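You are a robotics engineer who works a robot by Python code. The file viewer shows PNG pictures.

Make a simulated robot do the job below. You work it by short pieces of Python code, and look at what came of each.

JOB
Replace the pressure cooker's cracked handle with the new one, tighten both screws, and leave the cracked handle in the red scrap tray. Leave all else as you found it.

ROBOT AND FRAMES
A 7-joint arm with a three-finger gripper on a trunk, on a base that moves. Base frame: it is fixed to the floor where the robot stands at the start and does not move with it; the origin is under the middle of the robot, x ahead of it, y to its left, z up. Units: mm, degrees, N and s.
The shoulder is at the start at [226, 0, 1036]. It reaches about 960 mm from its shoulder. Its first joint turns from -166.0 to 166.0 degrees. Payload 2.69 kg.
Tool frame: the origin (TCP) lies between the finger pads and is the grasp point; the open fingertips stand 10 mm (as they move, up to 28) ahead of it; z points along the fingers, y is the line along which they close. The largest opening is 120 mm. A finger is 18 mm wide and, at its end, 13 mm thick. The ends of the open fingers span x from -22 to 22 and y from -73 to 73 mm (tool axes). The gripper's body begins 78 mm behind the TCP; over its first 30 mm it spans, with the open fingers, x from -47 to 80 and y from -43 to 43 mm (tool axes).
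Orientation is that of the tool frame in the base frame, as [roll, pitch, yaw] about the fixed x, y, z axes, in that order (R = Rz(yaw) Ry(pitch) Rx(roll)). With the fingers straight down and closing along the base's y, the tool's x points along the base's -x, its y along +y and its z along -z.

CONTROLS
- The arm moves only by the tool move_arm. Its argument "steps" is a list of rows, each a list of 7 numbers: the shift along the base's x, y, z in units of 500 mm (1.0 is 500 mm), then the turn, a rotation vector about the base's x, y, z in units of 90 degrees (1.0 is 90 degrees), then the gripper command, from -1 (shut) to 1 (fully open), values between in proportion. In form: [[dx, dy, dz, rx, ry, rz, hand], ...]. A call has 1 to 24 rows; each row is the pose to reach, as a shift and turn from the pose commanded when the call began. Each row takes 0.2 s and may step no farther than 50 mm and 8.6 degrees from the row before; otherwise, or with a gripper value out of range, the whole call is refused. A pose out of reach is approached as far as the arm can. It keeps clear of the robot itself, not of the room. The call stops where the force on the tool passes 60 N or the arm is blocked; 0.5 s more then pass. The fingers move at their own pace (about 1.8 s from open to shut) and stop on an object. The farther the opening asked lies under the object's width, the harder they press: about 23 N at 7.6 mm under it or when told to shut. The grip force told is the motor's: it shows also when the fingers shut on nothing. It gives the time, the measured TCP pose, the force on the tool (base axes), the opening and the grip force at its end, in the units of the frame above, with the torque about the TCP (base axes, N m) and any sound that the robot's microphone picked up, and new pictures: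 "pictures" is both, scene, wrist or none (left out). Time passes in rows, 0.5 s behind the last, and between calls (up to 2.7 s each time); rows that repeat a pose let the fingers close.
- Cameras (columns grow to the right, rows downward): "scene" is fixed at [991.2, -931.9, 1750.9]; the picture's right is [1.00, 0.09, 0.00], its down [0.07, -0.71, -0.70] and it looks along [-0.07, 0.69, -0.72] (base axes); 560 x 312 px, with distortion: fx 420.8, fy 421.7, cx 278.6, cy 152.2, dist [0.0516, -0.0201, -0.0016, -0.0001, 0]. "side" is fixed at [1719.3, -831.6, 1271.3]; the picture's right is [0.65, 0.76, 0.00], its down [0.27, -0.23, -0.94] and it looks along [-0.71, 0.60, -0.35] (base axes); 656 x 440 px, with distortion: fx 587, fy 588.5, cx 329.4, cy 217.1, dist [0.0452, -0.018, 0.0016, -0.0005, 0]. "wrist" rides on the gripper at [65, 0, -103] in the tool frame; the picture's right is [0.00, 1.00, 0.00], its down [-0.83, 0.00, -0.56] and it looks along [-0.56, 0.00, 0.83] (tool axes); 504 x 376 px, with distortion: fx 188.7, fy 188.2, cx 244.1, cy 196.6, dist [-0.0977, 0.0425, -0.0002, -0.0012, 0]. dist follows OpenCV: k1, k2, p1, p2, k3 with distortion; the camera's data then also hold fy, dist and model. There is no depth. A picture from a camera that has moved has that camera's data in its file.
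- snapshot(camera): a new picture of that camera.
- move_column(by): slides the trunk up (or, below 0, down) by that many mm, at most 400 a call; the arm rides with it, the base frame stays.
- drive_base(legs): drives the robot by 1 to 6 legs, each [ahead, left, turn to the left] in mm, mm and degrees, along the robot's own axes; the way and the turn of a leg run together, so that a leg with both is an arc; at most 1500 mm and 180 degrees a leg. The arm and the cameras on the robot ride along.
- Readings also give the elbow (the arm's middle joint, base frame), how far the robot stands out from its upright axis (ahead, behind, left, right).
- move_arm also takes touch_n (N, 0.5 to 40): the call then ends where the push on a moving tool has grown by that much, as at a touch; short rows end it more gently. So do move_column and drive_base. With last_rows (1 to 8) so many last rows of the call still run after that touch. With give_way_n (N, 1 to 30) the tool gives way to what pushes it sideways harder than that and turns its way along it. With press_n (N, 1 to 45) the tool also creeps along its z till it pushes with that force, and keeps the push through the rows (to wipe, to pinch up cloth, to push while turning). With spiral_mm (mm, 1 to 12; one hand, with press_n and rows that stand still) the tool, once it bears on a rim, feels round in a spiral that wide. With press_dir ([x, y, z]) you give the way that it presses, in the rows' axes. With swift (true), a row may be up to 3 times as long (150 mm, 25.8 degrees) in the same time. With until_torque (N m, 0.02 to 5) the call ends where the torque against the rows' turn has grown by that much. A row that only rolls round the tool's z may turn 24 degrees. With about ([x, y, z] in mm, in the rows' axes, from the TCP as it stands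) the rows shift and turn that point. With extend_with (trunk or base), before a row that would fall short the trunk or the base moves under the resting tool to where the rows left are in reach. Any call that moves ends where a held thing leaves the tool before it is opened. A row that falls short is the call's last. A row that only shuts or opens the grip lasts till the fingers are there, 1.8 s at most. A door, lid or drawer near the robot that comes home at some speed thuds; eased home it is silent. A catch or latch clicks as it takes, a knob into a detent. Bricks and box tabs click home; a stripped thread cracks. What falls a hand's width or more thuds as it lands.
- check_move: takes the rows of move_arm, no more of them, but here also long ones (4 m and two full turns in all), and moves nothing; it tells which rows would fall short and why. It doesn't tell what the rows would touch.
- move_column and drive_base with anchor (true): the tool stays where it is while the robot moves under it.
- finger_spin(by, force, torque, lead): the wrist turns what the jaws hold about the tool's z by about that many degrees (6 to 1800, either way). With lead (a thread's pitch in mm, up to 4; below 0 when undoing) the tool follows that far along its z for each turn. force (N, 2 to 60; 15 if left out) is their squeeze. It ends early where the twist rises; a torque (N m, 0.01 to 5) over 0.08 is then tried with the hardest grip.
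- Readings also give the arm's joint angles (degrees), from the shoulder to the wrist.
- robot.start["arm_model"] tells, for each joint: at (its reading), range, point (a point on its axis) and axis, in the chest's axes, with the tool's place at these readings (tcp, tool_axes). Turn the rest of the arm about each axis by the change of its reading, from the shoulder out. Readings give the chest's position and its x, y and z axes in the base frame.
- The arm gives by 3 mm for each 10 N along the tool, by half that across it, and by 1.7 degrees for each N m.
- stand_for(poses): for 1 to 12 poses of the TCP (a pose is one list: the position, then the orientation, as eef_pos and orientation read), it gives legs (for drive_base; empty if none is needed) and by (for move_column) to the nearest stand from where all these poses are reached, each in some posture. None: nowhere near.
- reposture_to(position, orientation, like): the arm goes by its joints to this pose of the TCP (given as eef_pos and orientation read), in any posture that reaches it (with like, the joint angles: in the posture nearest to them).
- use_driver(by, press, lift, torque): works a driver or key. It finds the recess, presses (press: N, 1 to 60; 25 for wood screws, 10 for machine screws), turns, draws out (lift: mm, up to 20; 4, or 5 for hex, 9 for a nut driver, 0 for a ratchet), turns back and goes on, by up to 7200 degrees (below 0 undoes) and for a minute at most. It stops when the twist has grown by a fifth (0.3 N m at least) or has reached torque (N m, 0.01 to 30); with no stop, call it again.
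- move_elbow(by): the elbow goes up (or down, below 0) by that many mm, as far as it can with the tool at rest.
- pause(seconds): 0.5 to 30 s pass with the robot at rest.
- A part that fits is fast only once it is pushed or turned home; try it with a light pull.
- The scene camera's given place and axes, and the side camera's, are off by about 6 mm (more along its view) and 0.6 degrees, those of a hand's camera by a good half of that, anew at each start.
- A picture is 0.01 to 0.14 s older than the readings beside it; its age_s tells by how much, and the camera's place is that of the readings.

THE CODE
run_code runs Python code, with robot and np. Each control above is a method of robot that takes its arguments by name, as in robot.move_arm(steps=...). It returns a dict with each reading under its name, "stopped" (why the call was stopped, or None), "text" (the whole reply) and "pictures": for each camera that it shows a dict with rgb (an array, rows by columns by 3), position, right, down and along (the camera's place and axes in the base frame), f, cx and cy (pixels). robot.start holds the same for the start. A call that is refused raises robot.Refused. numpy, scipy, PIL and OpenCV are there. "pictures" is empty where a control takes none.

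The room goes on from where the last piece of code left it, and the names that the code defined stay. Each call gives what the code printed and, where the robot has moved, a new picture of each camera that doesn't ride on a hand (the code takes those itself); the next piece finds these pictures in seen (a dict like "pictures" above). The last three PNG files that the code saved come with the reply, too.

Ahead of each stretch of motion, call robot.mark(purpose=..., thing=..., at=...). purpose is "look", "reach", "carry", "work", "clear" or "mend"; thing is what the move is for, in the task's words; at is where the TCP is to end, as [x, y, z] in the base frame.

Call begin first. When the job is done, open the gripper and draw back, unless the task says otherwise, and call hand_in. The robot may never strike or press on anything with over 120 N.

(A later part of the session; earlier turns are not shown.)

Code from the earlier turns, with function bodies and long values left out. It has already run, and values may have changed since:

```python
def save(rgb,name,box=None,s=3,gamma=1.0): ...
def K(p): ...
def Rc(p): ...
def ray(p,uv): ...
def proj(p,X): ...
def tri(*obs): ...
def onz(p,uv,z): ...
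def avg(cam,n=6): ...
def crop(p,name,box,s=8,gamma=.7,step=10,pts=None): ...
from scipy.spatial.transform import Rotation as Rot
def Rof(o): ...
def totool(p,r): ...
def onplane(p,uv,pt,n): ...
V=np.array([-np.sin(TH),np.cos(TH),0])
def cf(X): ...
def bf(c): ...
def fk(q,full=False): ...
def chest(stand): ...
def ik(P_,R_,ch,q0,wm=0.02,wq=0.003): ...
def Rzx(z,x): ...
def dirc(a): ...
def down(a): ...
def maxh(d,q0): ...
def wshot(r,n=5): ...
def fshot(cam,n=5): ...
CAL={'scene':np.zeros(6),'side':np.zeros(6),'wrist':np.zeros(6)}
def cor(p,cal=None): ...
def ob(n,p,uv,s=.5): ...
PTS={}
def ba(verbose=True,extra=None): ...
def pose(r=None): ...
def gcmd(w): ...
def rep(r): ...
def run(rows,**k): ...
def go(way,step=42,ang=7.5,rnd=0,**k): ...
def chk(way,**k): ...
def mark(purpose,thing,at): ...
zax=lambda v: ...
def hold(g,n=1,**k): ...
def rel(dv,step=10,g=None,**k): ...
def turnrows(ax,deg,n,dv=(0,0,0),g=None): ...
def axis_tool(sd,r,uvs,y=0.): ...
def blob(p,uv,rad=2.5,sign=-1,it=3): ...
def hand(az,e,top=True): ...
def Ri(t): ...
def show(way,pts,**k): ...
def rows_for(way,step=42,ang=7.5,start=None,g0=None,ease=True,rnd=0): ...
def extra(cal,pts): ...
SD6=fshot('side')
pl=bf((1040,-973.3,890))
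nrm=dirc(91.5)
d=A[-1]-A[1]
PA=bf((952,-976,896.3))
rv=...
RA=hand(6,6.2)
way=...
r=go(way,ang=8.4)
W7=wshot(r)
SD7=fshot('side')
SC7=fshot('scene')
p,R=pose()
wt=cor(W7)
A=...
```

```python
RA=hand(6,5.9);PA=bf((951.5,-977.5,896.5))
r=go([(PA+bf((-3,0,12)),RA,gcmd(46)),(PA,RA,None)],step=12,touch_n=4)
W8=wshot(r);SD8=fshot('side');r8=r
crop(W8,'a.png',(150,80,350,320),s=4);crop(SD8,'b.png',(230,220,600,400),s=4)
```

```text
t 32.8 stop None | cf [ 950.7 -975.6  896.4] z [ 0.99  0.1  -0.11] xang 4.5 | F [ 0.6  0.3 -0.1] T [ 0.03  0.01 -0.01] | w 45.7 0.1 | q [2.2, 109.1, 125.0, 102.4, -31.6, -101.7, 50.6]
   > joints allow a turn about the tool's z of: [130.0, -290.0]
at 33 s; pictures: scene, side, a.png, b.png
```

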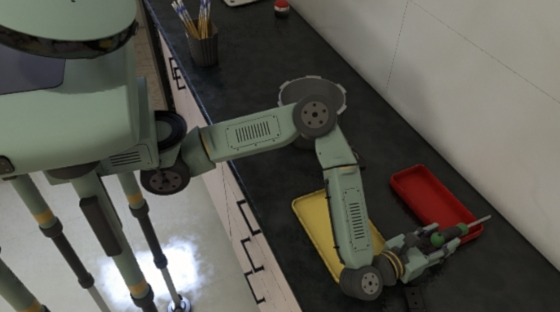

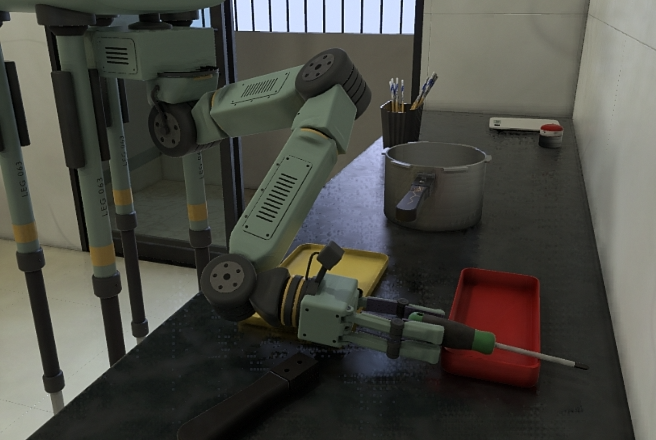

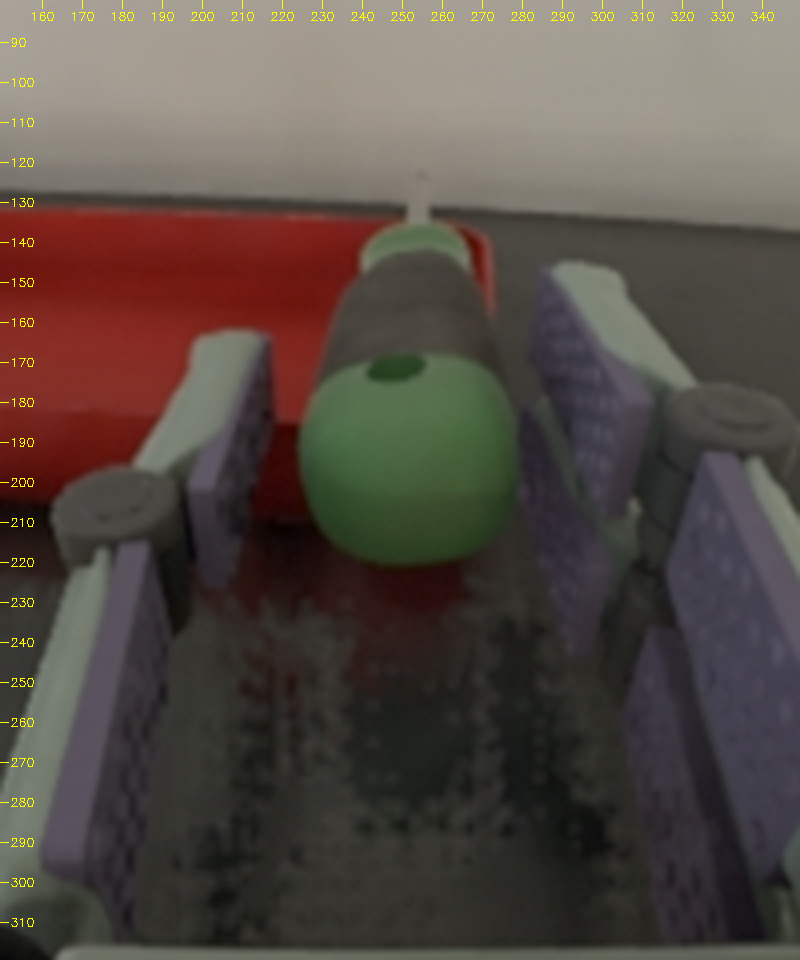

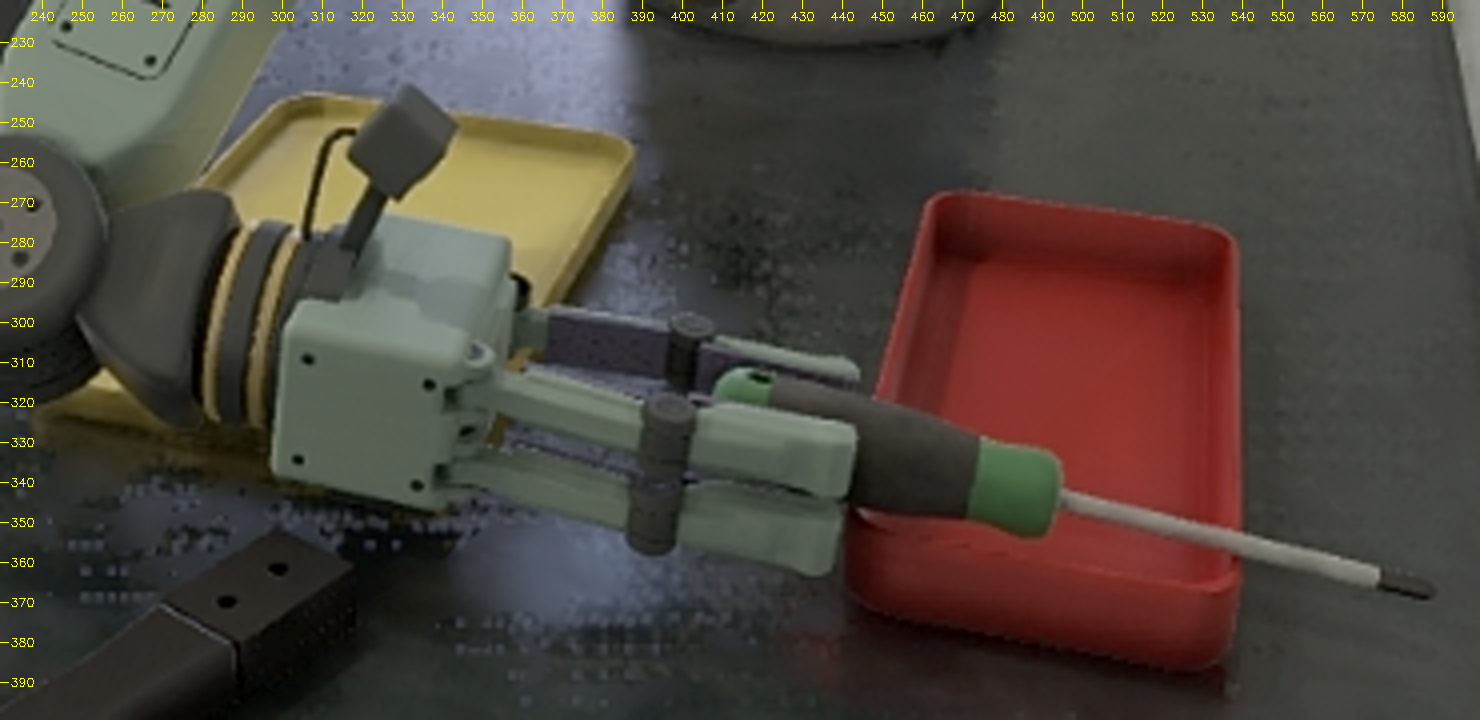

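```python
r=hold(-1,2);REST=pose()
W9=wshot(r);SD9=fshot('side');r9=r
axis_tool(SD9,r,[(473,339),(588.6,367.5)])
crop(W9,'a.png',(150,80,350,320),s=4);crop(SD9,'b.png',(360,280,600,400),s=5)
p,R=pose();RV_=down(3)
rv=Rot.from_matrix(RV_@R.T).as_rotvec()
way=[(p+bf((-4,0,28)),Ri(0),None),(bf((935,-950,1040)),Ri(.4),None),(bf((925,-915,1085)),Ri(.85),None),(bf((920,-900,1052)),RV_,None)]
show(way,[(0,0,192)]);chk(way)
```

```text
t 33.7 stop None | cf [ 950.5 -975.8  896.5] z [ 0.99  0.1  -0.11] xang 4.6 | F [ 0.6  0.4 -0.1] T [-0.   -0.02 -0.02] | w 33.4 23.1 | q [2.2, 109.1, 125.0, 102.4, -31.5, -101.6, 50.5]
   > mean force: [0.02, -0.12, 0.04]
   > joints allow a turn about the tool's z of: [130.0, -290.0]
[[-2.2, -0.0, 67.0], [-6.6, -0.0, 196.8]] angle 1.9 crosses x=0 at z 0.6 len 129.9
13 rows
[ 947. -976.  919.] [1137. -957.  899.]
[ 944. -971.  947.] [1131. -953.  905.]
[ 942. -965.  972.] [1121. -948.  907.]
[ 939. -959.  998.] [1109. -944.  909.]
[ 937. -954. 1023.] [1094. -940.  914.]
[ 934. -948. 1043.] [1076. -935.  914.]
[ 932. -941. 1052.] [1056. -930.  906.]
[ 930. -934. 1061.] [1035. -925.  900.]
[ 928. -927. 1070.] [1011. -920.  896.]
[ 926. -920. 1078.] [ 986. -915.  896.]
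[ 924. -913. 1080.] [ 960. -910.  892.]
[ 921. -904. 1061.] [ 932. -903.  869.]
[ 920. -900. 1052.] [ 920. -900.  860.]
every row is in reach
at 34 s; pictures: scene, side, a.png, b.png
```

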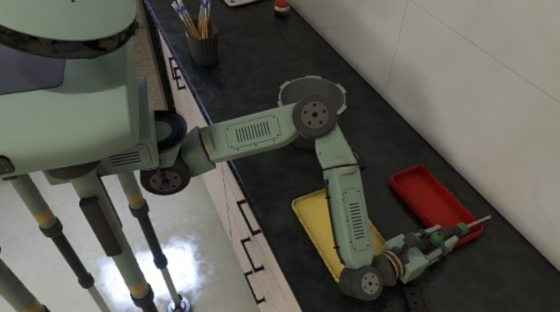

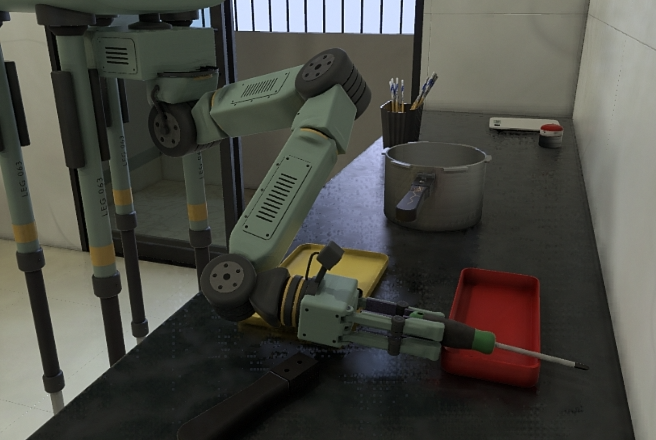

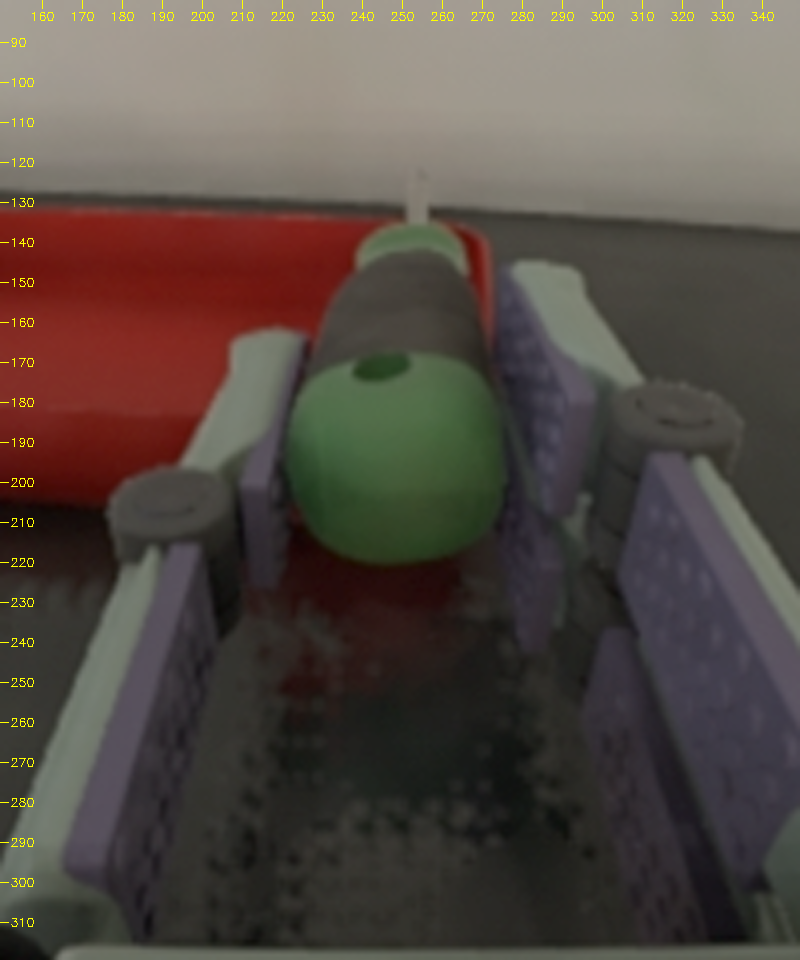

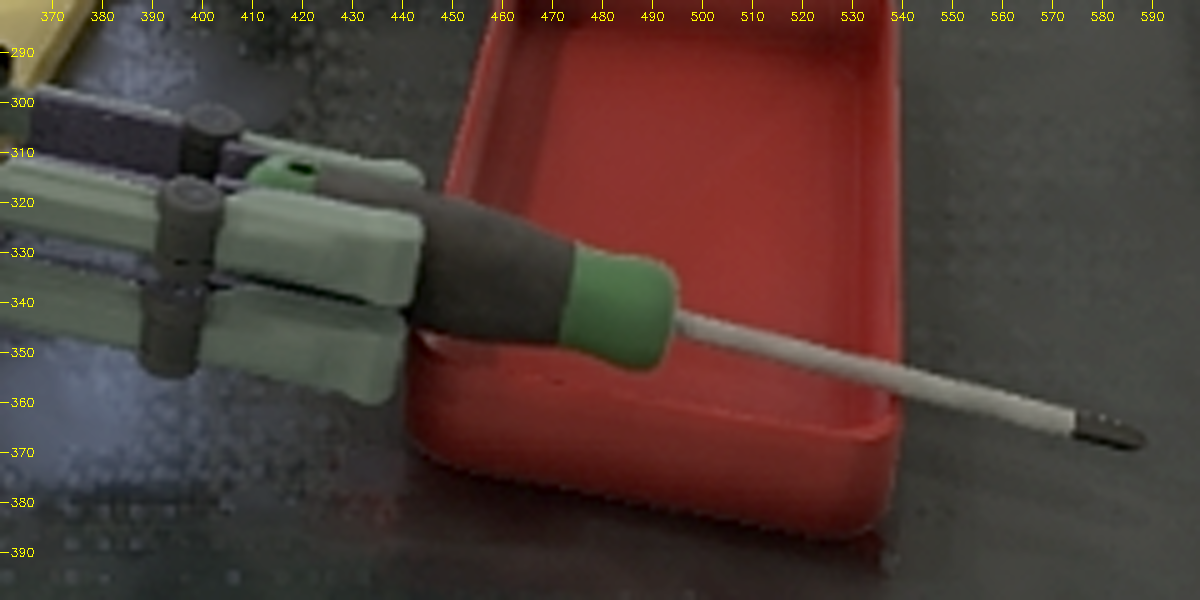

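```python
mark('carry','screwdriver',bf((920,-900,1054)))
way=[(p+bf((-4,0,30)),Ri(0),None),(bf((935,-950,1043)),Ri(.4),None),(bf((925,-915,1088)),Ri(.85),None),(bf((920,-900,1054)),RV_,None)]
r=go(way)
W10=wshot(r);SD10=fshot('side');SC10=fshot('scene');r10=r
save(W10['rgb'],'a.png',s=2.5,gamma=.7);crop(SD10,'b.png',(360,110,470,330),s=6);crop(W10,'c.png',(215,100,285,200),s=10)
```

```text
t 36.8 stop None | cf [ 921.2 -901.1 1054.6] z [ 0. -0. -1.] xang 2.8 | F [-0.1  0.1 -1. ] T [-0.03 -0.01  0.03] | w 33.4 22.7 | q [-15.8, 108.6, 74.3, 68.6, -102.3, -110.6, 109.4]
   > joints allow a turn about the tool's z of: [60.0, -280.0]
at 37 s; pictures: scene, side, a.png, b.png, c.png
```

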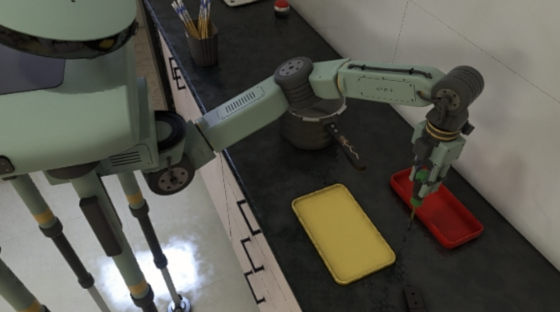

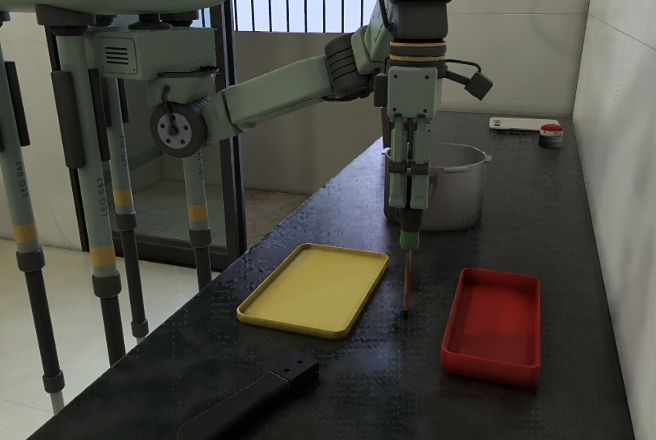

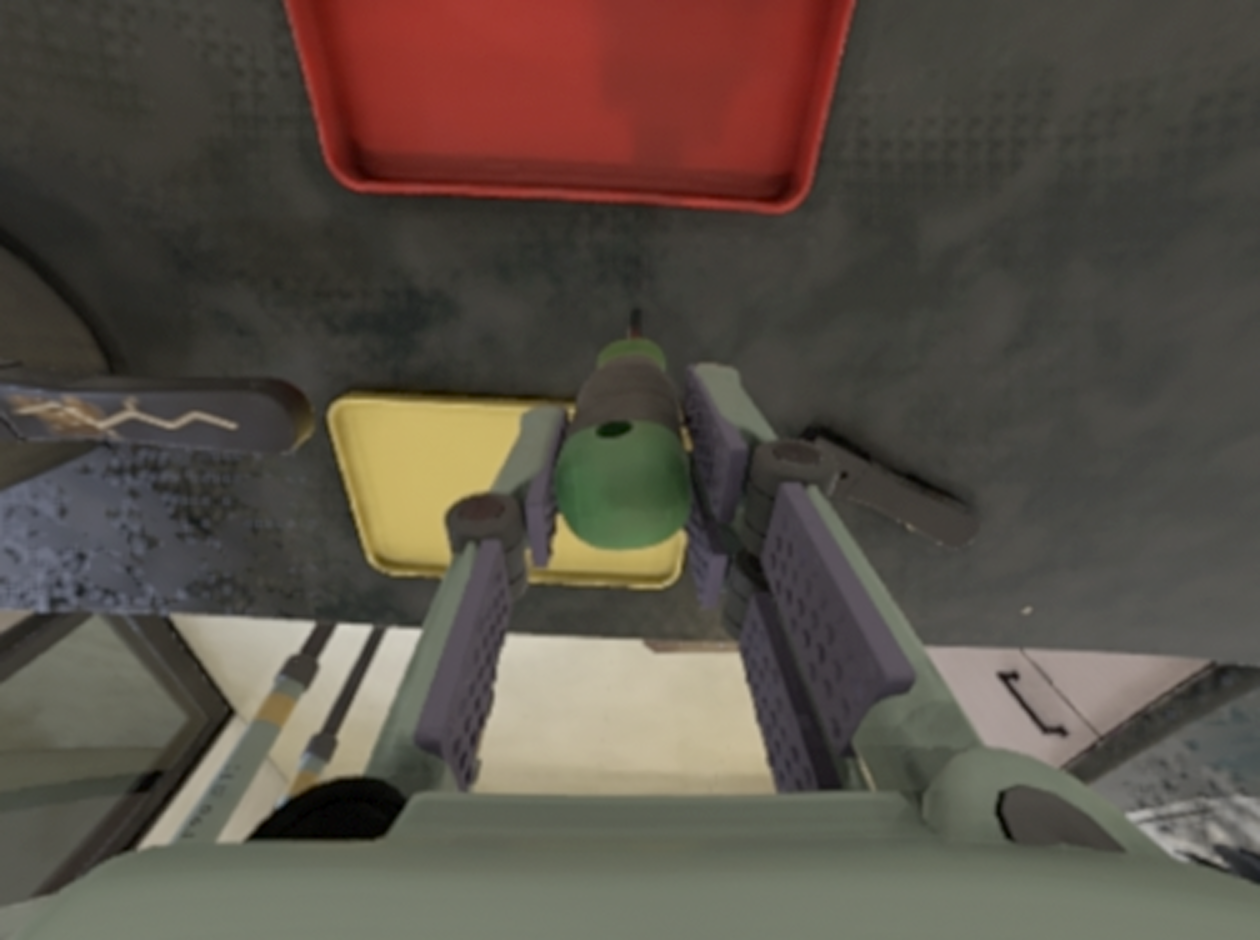

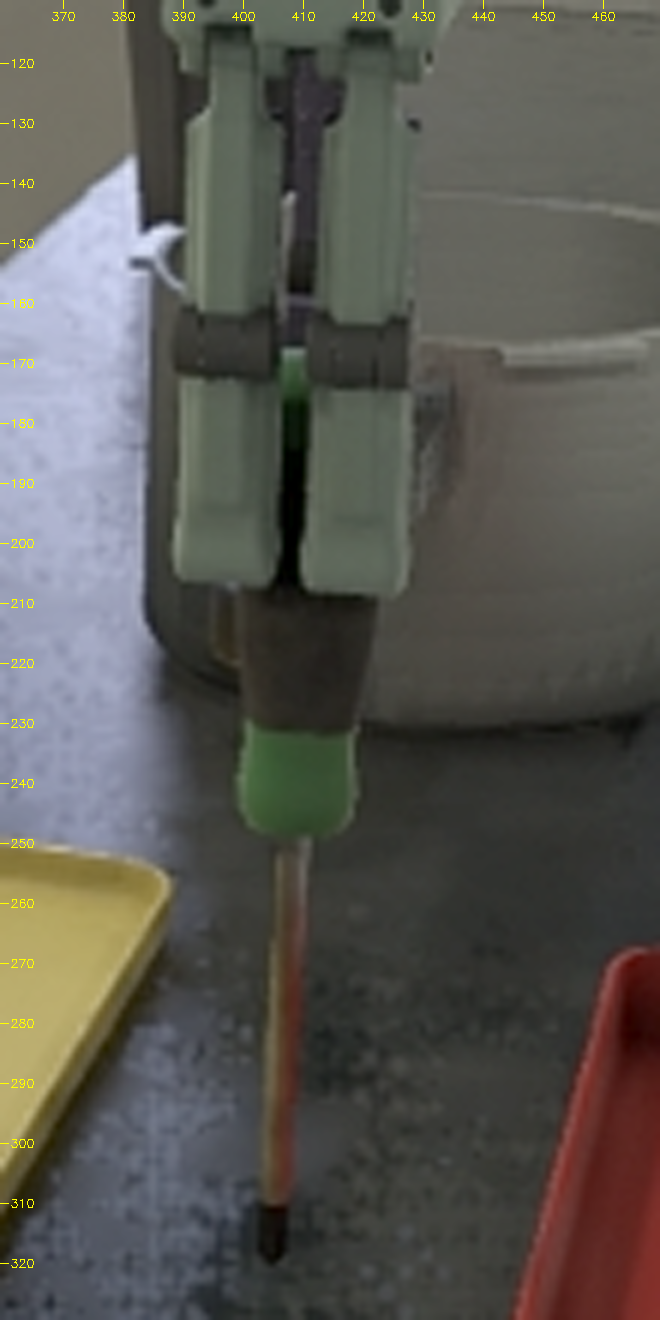

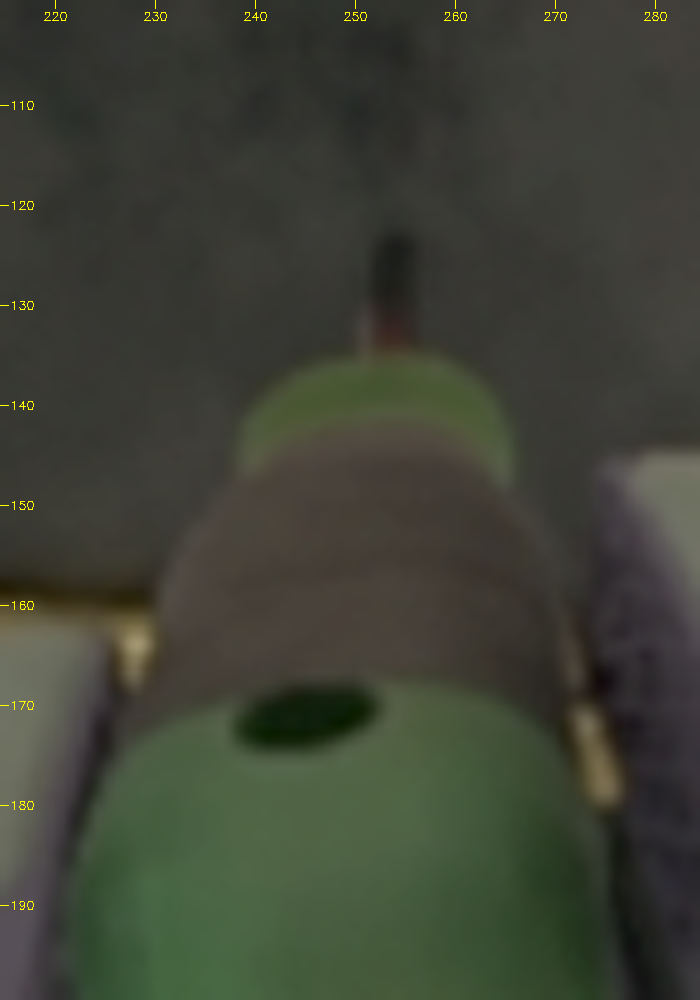

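```python
p,R=pose();SD10['tcp'],SD10['Rt']=p,R;SD9['tcp'],SD9['Rt']=W9['tcp'],W9['Rt']
ob('T_tipA',W10,(254.2,123.4),.7);ob('T_tipA',SD10,(404.6,320.3));ob('T_tipA',SD9,(588.6,367.5));PTS['T_tipA']=np.array([0,13,193.])
for n,uv in zip('ABCD',[(427,77.5),(424.7,111),(395.5,76),(394,109.5)]): print(blob(SD10,proj(cor(SD10),p+R@PTS['T_'+n])[0],2.2),proj(cor(SD10),p+R@PTS['T_'+n]))
ob('crack',W10,(94,170.4),.8)
ba(False,extra);print(CAL,PTS['T_tipA'],cf(p+R@PTS['T_tipA']))
print(R.T@(tri((cor(W10),(254.2,123.4)),(cor(SD10),(404.6,320.3)))[0]-p))
axis_tool(SD10,r10,[(411,215),(409.4,231),(408.5,249),(404.6,320.3)],y=6)
```

```text
(np.float64(426.52), np.float64(76.84)) [[425.5   77.64]]
(np.float64(424.56), np.float64(110.5)) [[423.78 111.14]]
(np.float64(395.03), np.float64(76.03)) [[394.29  76.81]]
(np.float64(393.98), np.float64(109.04)) [[393.26 109.86]]
{'scene': array([ 2.21,  0.82, -5.38,  0.24, -0.16,  0.07]), 'side': array([-3.47,  4.97,  2.73, -0.11, -0.09, -0.34]), 'wrist': array([-3.76, -3.  ,  6.18,  0.21, -0.06,  0.12])} [  0.83  11.72 192.21] [ 923.29 -913.41  862.43]
[  1.17  11.8  191.15]
[[3.0, 6.0, 44.7], [1.8, 6.0, 66.3], [1.7, 6.0, 91.0], [0.4, 6.0, 194.5]] angle 1.0 crosses x=0 at z 214.9 len 149.9
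at 37 s; pictures: none, as the robot has not moved
```

```python
mark('work','screwdriver',p+R@np.array([1,11.8,31]))
r=rel([0,0,-16],step=4,touch_n=3)
print('tip z',cf(pose()[0]+pose()[1]@PTS['T_tipA']))
r=rel(R@np.array([1,11.8,20]),step=4,g=gcmd(30.3),touch_n=32)
W11=wshot(r);SD11=fshot('side');r11=r
crop(SD11,'b.png',(360,110,470,340),s=6);crop(W11,'c.png',(205,100,295,240),s=8)
```

```text
t 38.3 stop stopped in row 4: the force on the tool changed by as much as was asked; the commanded pose now lies on the row's line, as far along as the tool got | cf [ 919.6 -901.  1040.5] z [ 0.01  0.   -1.  ] xang 2.9 | F [ 0.5 -0.2  0.8] T [-0.02  0.    0.01] | w 33.4 23.0 | q [-16.5, 107.2, 74.4, 70.7, -101.5, -109.8, 108.5]
   > joints allow a turn about the tool's z of: [60.0, -280.0]
   > stopped in row 4: the force on the tool changed by as much as was asked; the commanded pose now lies on the row's line, as far along as the tool got
tip z [ 922.7  -912.24  848.28]
t 39.8 stop None | cf [ 919.8 -911.2 1032.6] z [ 0.02 -0.   -1.  ] xang 2.9 | F [-0.5 -0.1 21. ] T [ 0.   -0.06  0.01] | w 32.4 5.2 | q [-15.2, 106.2, 74.9, 70.4, -100.1, -108.9, 108.1]
   > joints allow a turn about the tool's z of: [60.0, -280.0]
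at 40 s; pictures: scene, side, b.png, c.png
```

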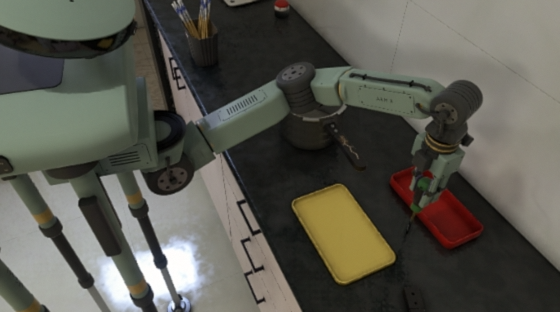

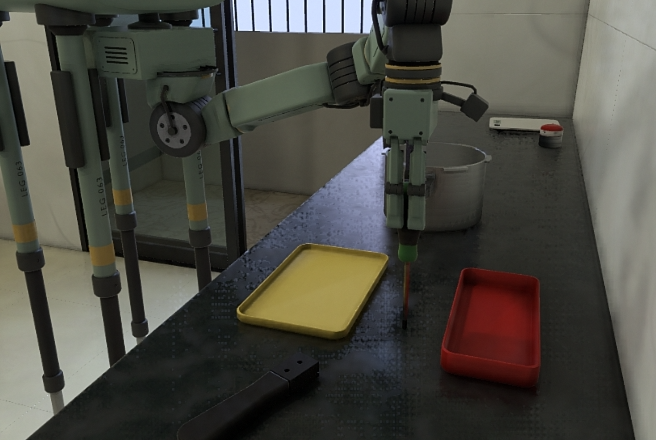

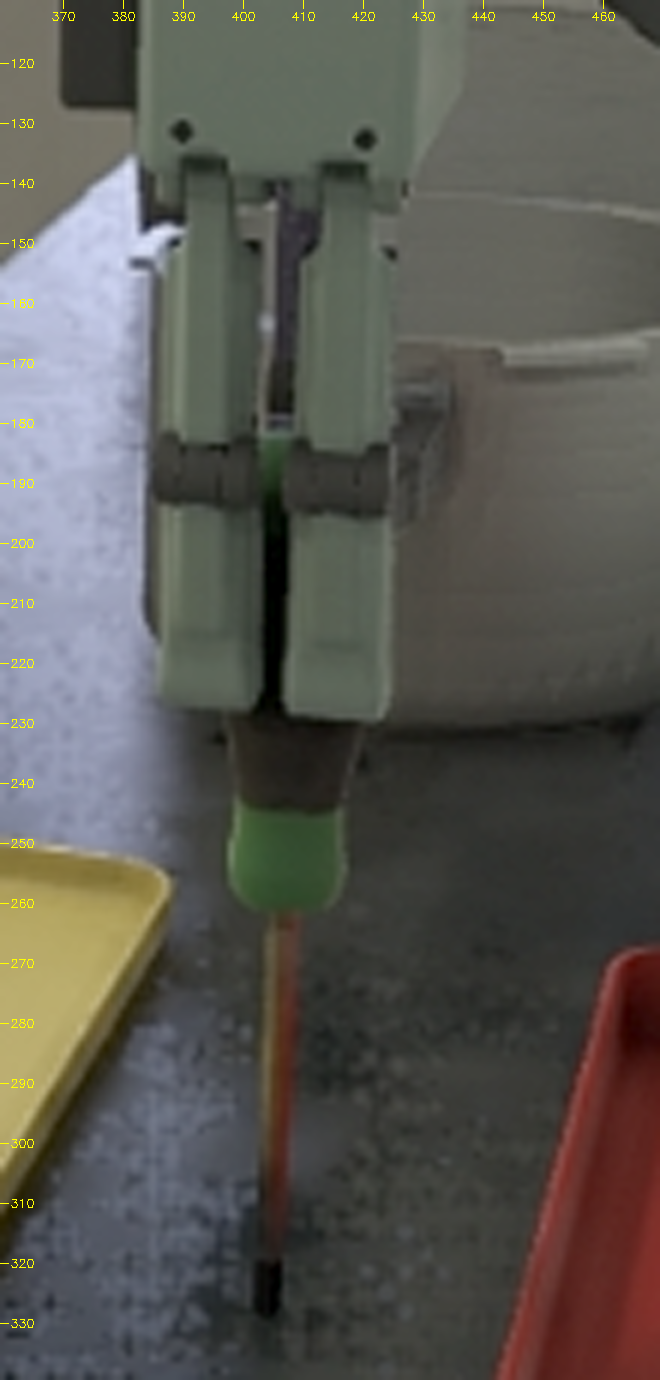

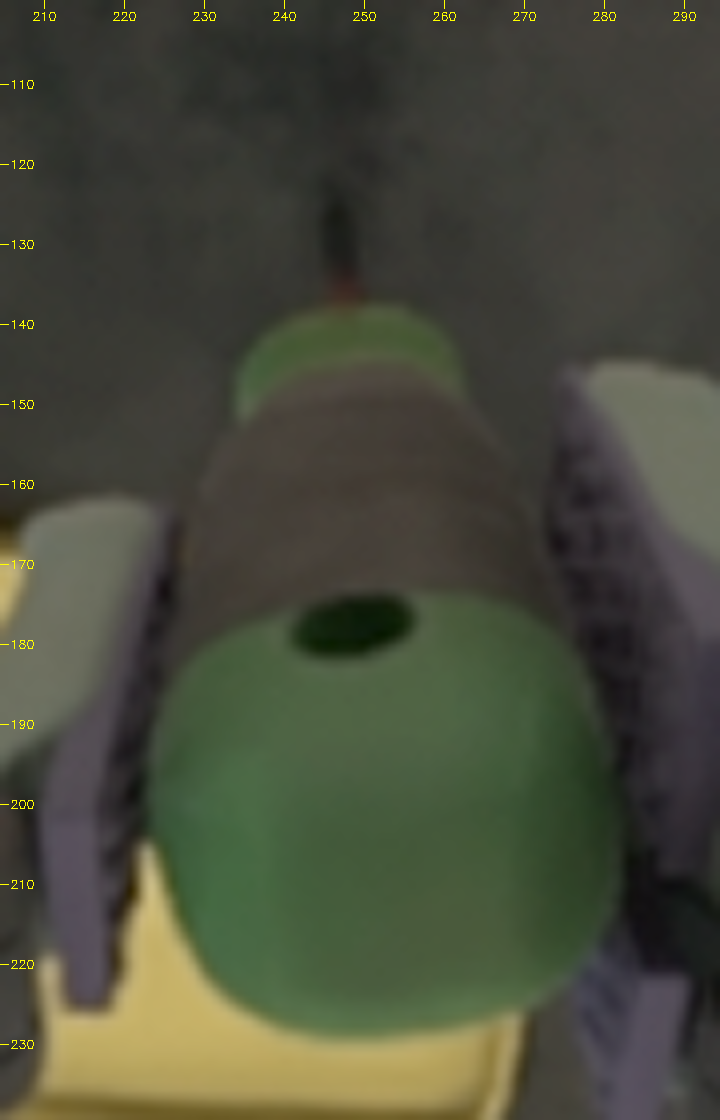

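```python
r=rel([0,0,-11],step=4,touch_n=30)
r=hold(-1,2)
p,R=pose();L=p[2]-849.5;print('L',L)
S2=PTS['s2'].copy();S1=PTS['s1'].copy()
RS=down(3)
tg=S2+[0,0,L+16]
mark('carry','screwdriver',tg)
way=[(p+[0,0,40],RS,None),(bf((912,-820,tg[2]+4)),RS,None),(bf((895,-700,tg[2]+6)),RS,None),(tg,RS,None)]
show(way,[(0,0,L)]);chk(way)
```

```text
t 40.9 stop None | cf [ 922.1 -912.5 1013.4] z [ 0.01  0.   -1.  ] xang 2.9 | F [0.9 0.1 5.9] T [ 0.01 -0.05  0.04] | w 31.5 3.1 | q [-16.2, 106.9, 78.6, 71.9, -102.6, -105.5, 108.0]
   > joints allow a turn about the tool's z of: [60.0, -280.0]
t 41.7 stop None | cf [ 921.8 -912.6 1013.4] z [ 0.    0.01 -1.  ] xang 2.7 | F [-0.1 -0.2  4.9] T [-0.02 -0.05  0.02] | w 31.5 22.1 | q [-16.0, 106.8, 78.6, 71.5, -102.7, -105.8, 108.2]
   > mean force: [0.22, 0.1, 5.04]
   > joints allow a turn about the tool's z of: [60.0, -280.0]
L 163.89999999999998
11 rows
[ 922. -913. 1034.] [ 922. -912.  871.]
[ 920. -899. 1067.] [ 920. -899.  903.]
[ 918. -873. 1095.] [ 918. -873.  931.]
[ 915. -846. 1122.] [ 915. -846.  958.]
[ 912. -819. 1149.] [ 912. -819.  985.]
[ 906. -781. 1149.] [ 906. -781.  985.]
[ 901. -743. 1150.] [ 901. -743.  986.]
[ 896. -705. 1151.] [ 896. -705.  987.]
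[ 891. -667. 1148.] [ 891. -667.  984.]
[ 886. -630. 1146.] [ 886. -630.  982.]
[ 884. -613. 1145.] [ 884. -613.  981.]
every row is in reach
at 42 s; pictures: scene, side
```

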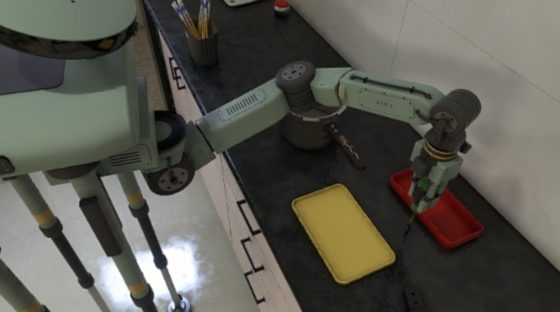

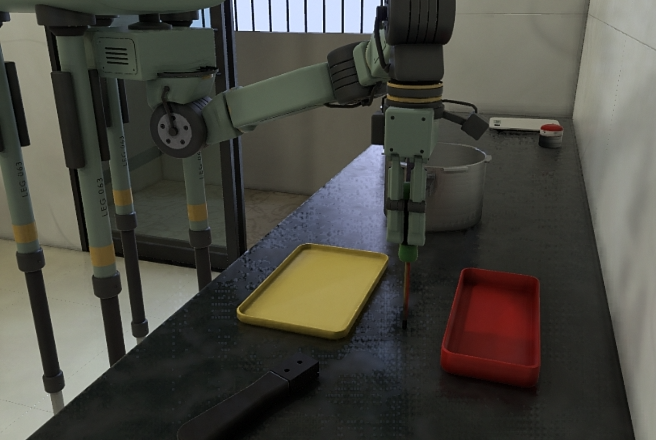

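```python
W12=wshot(r);SD12=fshot('side');r12=r
crop(SD12,'b.png',(360,130,470,340),s=6);crop(W12,'c.png',(195,100,305,280),s=6)
axis_tool(SD12,r12,[(407.3,244),(406.5,261),(403.8,329)],y=0)
```

```text
[[0.7, 0.0, 40.9], [0.5, 0.0, 64.5], [0.4, -0.0, 164.3]] angle 0.1 crosses x=0 at z nan len 123.4
at 42 s; pictures: b.png, c.png
```

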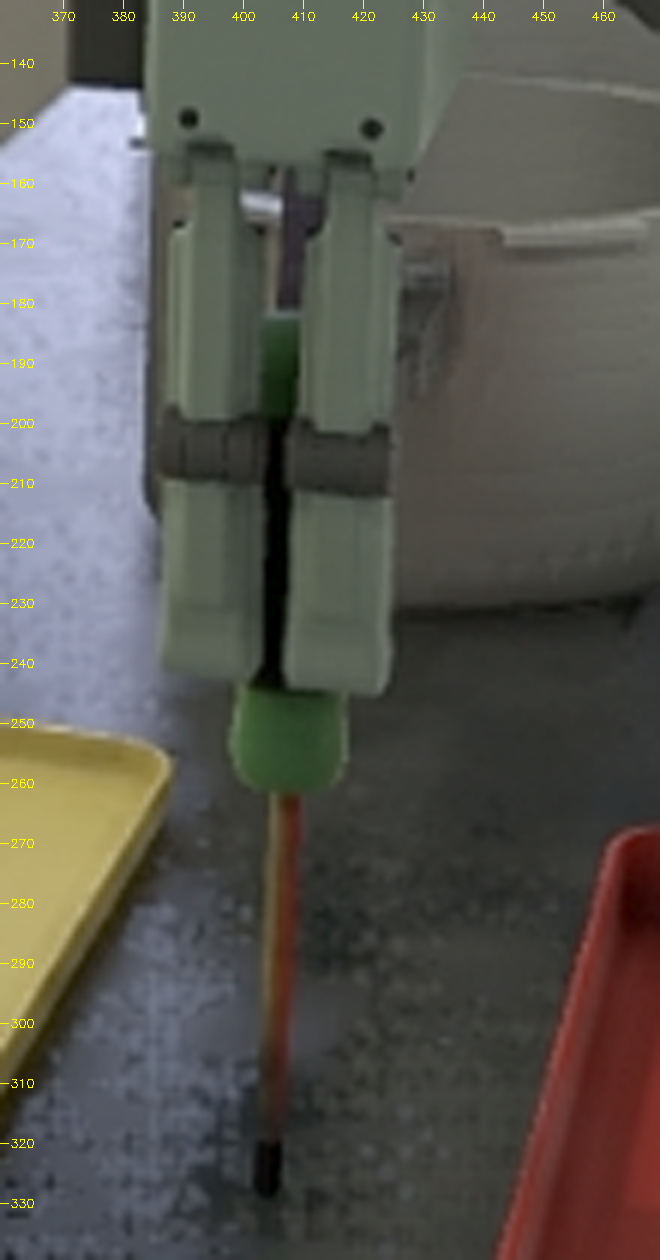

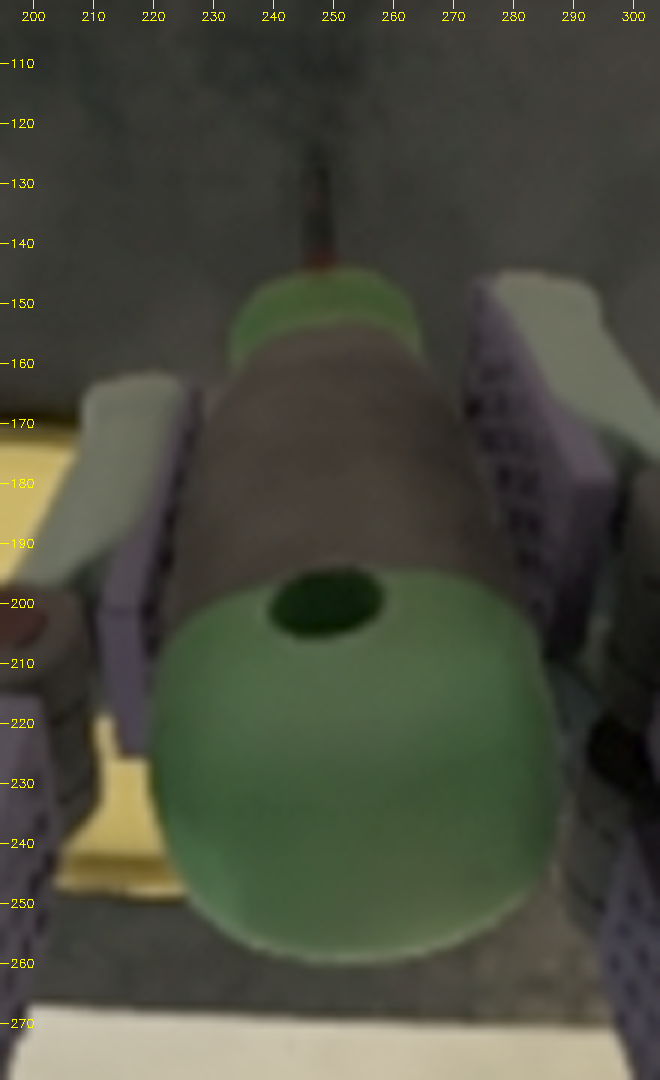

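```python
r=go(way,rnd=1)
W13=wshot(r);SD13=fshot('side');SC13=fshot('scene');r13=r
save(W13['rgb'],'a.png',s=2.5,gamma=.7);crop(SD13,'b.png',(395,135,455,205),s=16);crop(W13,'c.png',(210,95,290,155),s=16)
```

```text
t 44.4 stop None | cf [ 884.  -612.9 1141.3] z [ 0.  0. -1.] xang 3.2 | F [-0.8 -0.4 -1.4] T [ 0.04  0.01 -0.02] | w 31.5 21.8 | q [-58.1, 116.4, 63.3, 85.3, -117.0, -115.9, 126.9]
   > joints allow a turn about the tool's z of: [40.0, -300.0]
at 44 s; pictures: scene, side, a.png, b.png, c.png
```

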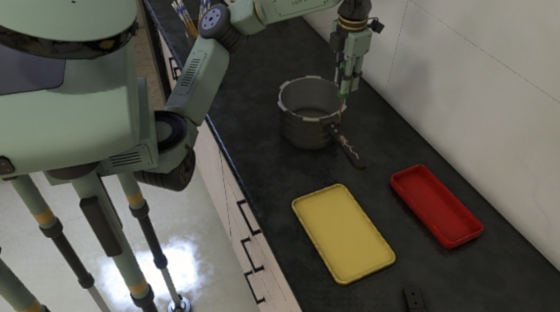

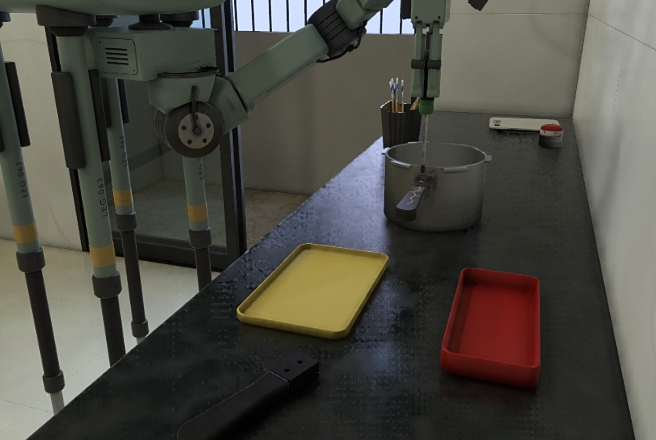

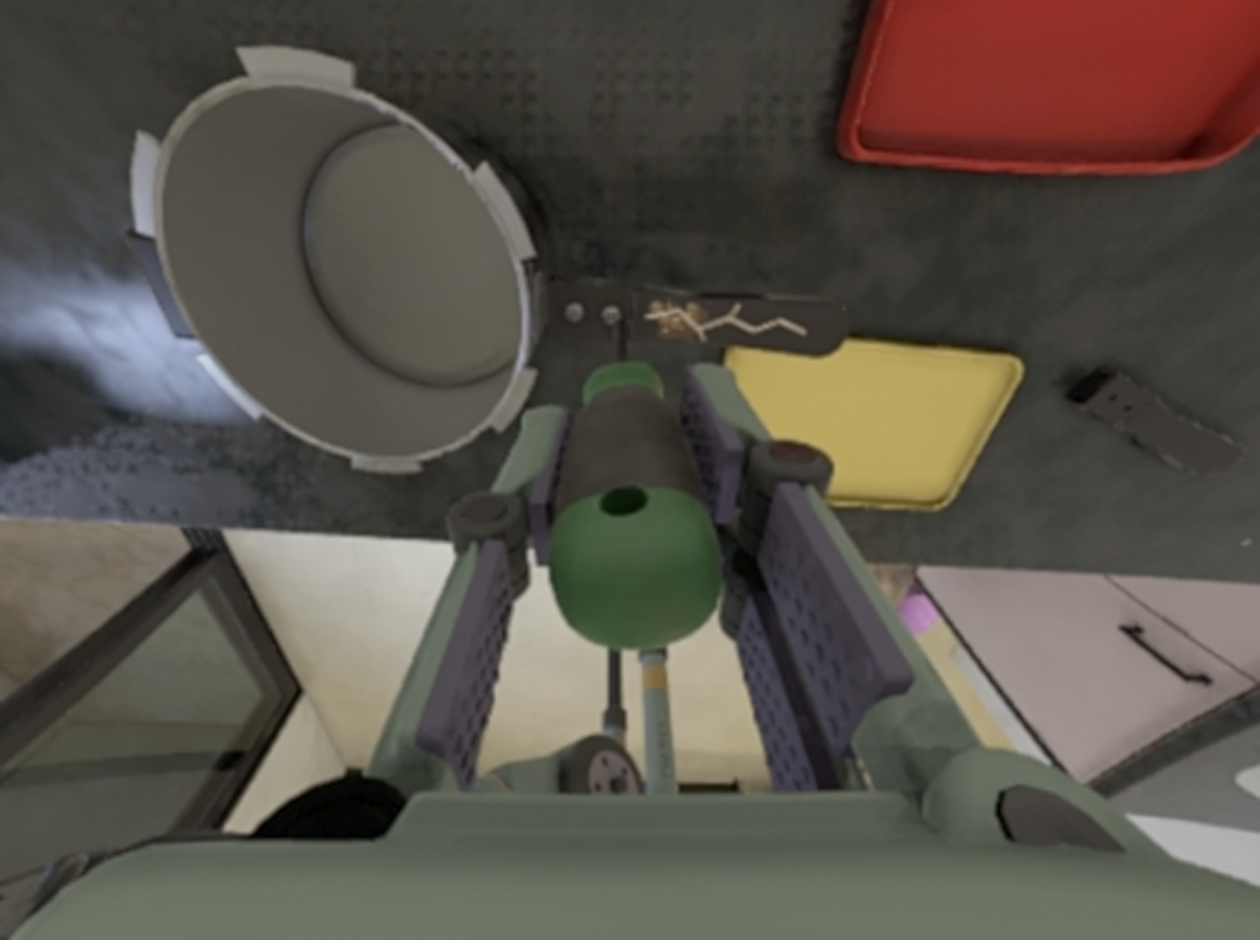

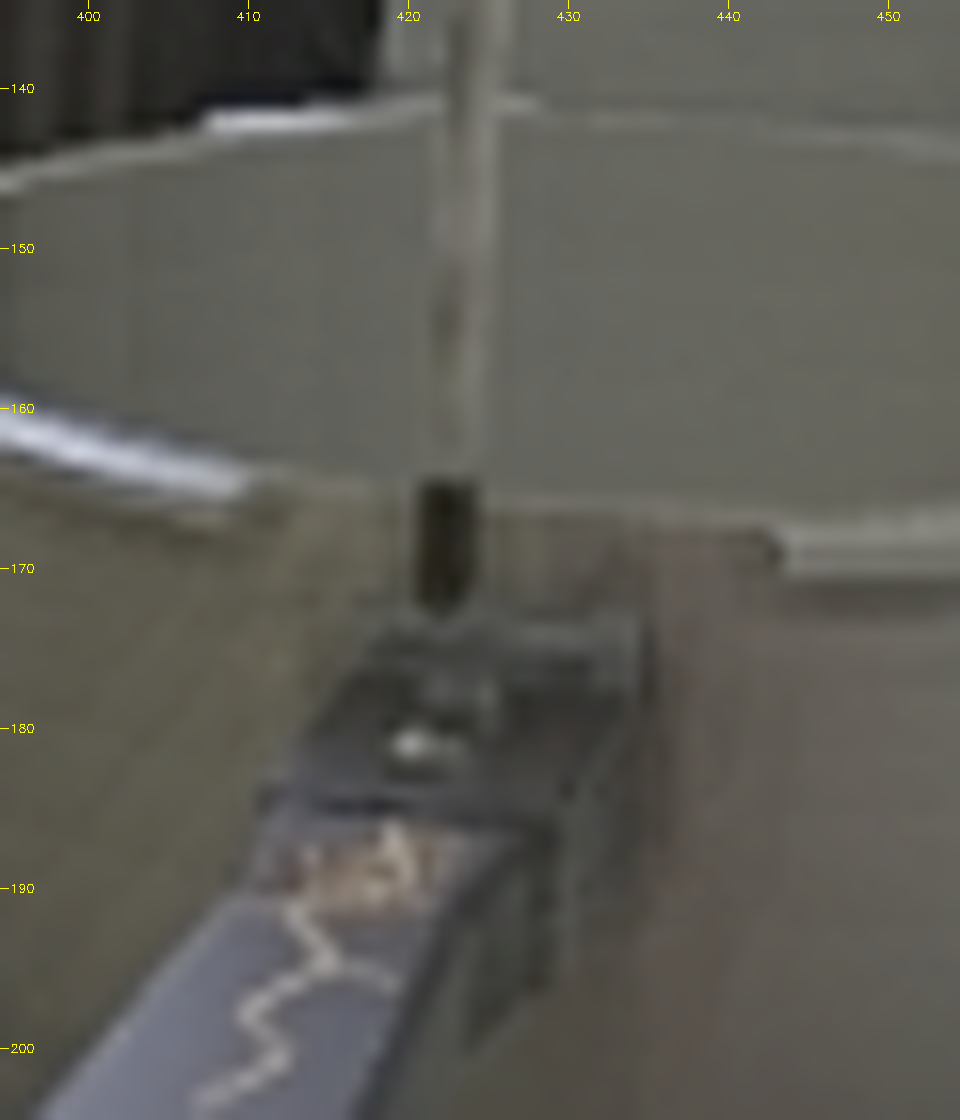

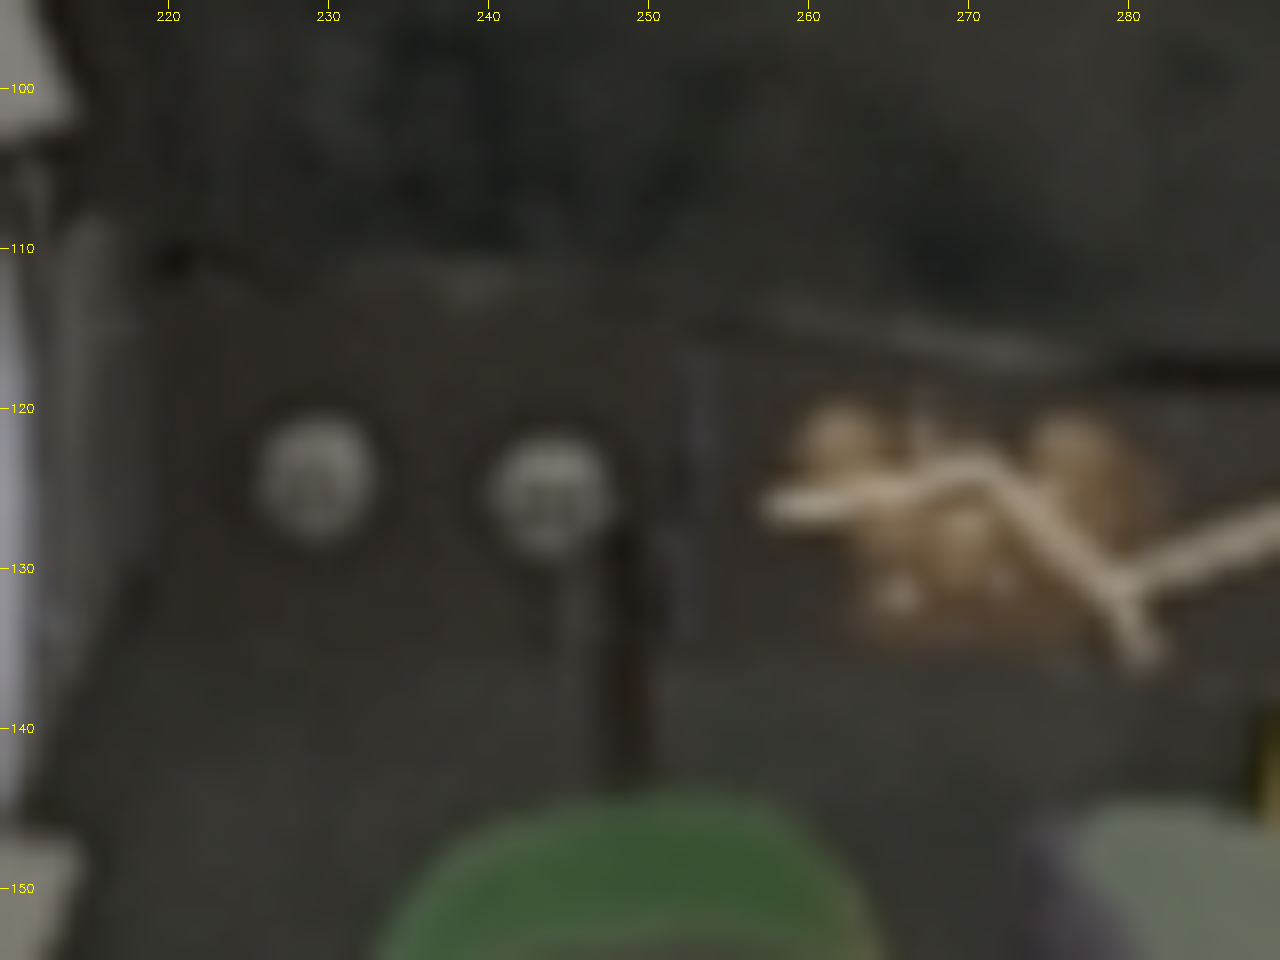

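```python
p,R=pose();SD13['tcp'],SD13['Rt']=p,R;SD12['tcp'],SD12['Rt']=W12['tcp'],W12['Rt'];SC13['tcp'],SC13['Rt']=p,R
ob('s1',W13,(229.3,124.6),.3);ob('s2',W13,(243.9,125.6),.3)
ob('T_tipB',SD13,(421.9,173.3),.4);ob('T_tipB',SD12,(403.8,329.3),.4);ob('T_tipB',W13,(247.2,127.5),.6);PTS['T_tipB']=np.array([0,0,164.])
ob('crack',W13,(321.8,132.6),.7)
ob('h1',W13,blob(W13,(444.5,158.5),2),.5);ob('h2',W13,blob(W13,(450.7,162.3),2),.5)
for n in'BD':
    uv=blob(SD12,proj(cor(SD12),SD12['tcp']+SD12['Rt']@PTS['T_'+n])[0],2.2);ob('T_'+n,SD12,uv,.3)
for n in'ABCD':
    uv=blob(SD10,proj(cor(SD10),SD10['tcp']+SD10['Rt']@PTS['T_'+n])[0],2.2);ob('T_'+n,SD10,uv,.3)
ba(True,extra);print('tip',cf(p+R@PTS['T_tipB']))
w=cor(W13)
print('rim',[cf(onz(w,uv,979)).round(1).tolist() for uv in[(212,125),(63,95),(120,32),(150,184)]])
```

```text
{'scene': array([ 2.38,  1.45, -7.28,  0.15, -0.13, -0.  ]), 'side': array([-6.5 ,  4.88,  3.24, -0.13, -0.3 , -0.27]), 'wrist': array([-4.01, -2.45,  5.89,  0.12, -0.16,  0.02])}
T_A [  17.2   42.7 -128.6] [0.3, 0.4, 0.5, 0.2, 0.4]
T_B [ 17.2  42.9 -92.3] [0.2, 0.7, 0.4, 0.1, 0.9, 0.3]
T_Bm [ 17.4 -42.9 -92.3] [0.3]
T_C [ -17.1   42.6 -128.6] [0.4, 0.3, 0.5, 0.4, 0.3]
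T_D [-16.9  42.7 -92.3] [0.0, 0.2, 0.5, 0.2, 0.9, 0.5]
T_Dm [-16.7 -42.7 -92.3] [0.5]
T_f4 [-21.7  31.4  25.2] [0.2, 0.9, 0.7]
T_t1 [  8.3 -30.5  25.3] [0.4, 0.7]
T_t2 [ -9.2 -30.6  24.7] [0.3, 0.3]
T_tipA [  1.   11.8 191.8] [0.3, 0.7, 0.4]
T_tipB [  1.3   1.4 162.8] [0.6, 0.6, 0.9]
crack [ 884.  -726.   960.4] [0.5, 0.3, 1.9, 1.7, 0.1, 1.1]
dark5 [1126.1 -972.8  888.1] [0.2, 0.8]
dark7 [1126.6 -973.4  881.2] [0.0, 0.1]
ddark [ 743.2 -924.3  862.1] [0.5, 0.5, 0.2, 0.9]
dhole [ 747.2 -749.7  885.5] [0.5, 0.1, 1.4, 0.9]
dtip [ 742.2 -938.8  859.1] [0.3, 0.5, 0.6, 0.2, 1.1]
h1 [  828.2 -1053.8   869.6] [0.1, 0.7, 0.3, 0.4, 0.2, 0.1]
h2 [  820.1 -1073.    869.8] [0.1, 0.8, 0.5, 0.4, 0.3, 0.3]
hole7 [ 953.  -975.6  913.6] [0.8, 0.2, 1.2]
lugL [ 855.6 -567.   980.1] [0.2, 0.1]
lugR [ 915.2 -567.1  978.5] [0.1, 0.1]
s1 [ 885.7 -589.1  964.6] [0.5, 1.0, 0.4, 0.2]
s2 [ 885.4 -609.6  964. ] [0.4, 0.8, 0.7, 0.2]
tip4 [ 906.3 -885.2  850.7] [0.7, 0.4]
tip5 [1141.8 -966.6  883. ] [0.0, 0.2]
tip7 [1142.  -969.7  877.7] [0.2, 1.0]
tip [ 885.66 -614.27  978.49]
rim [[887.5, -566.9, 979.0], [915.4, -380.5, 979.0], [980.2, -470.7, 979.0], [790.8, -464.2, 979.0]]
at 44 s; pictures: none, as the robot has not moved
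```

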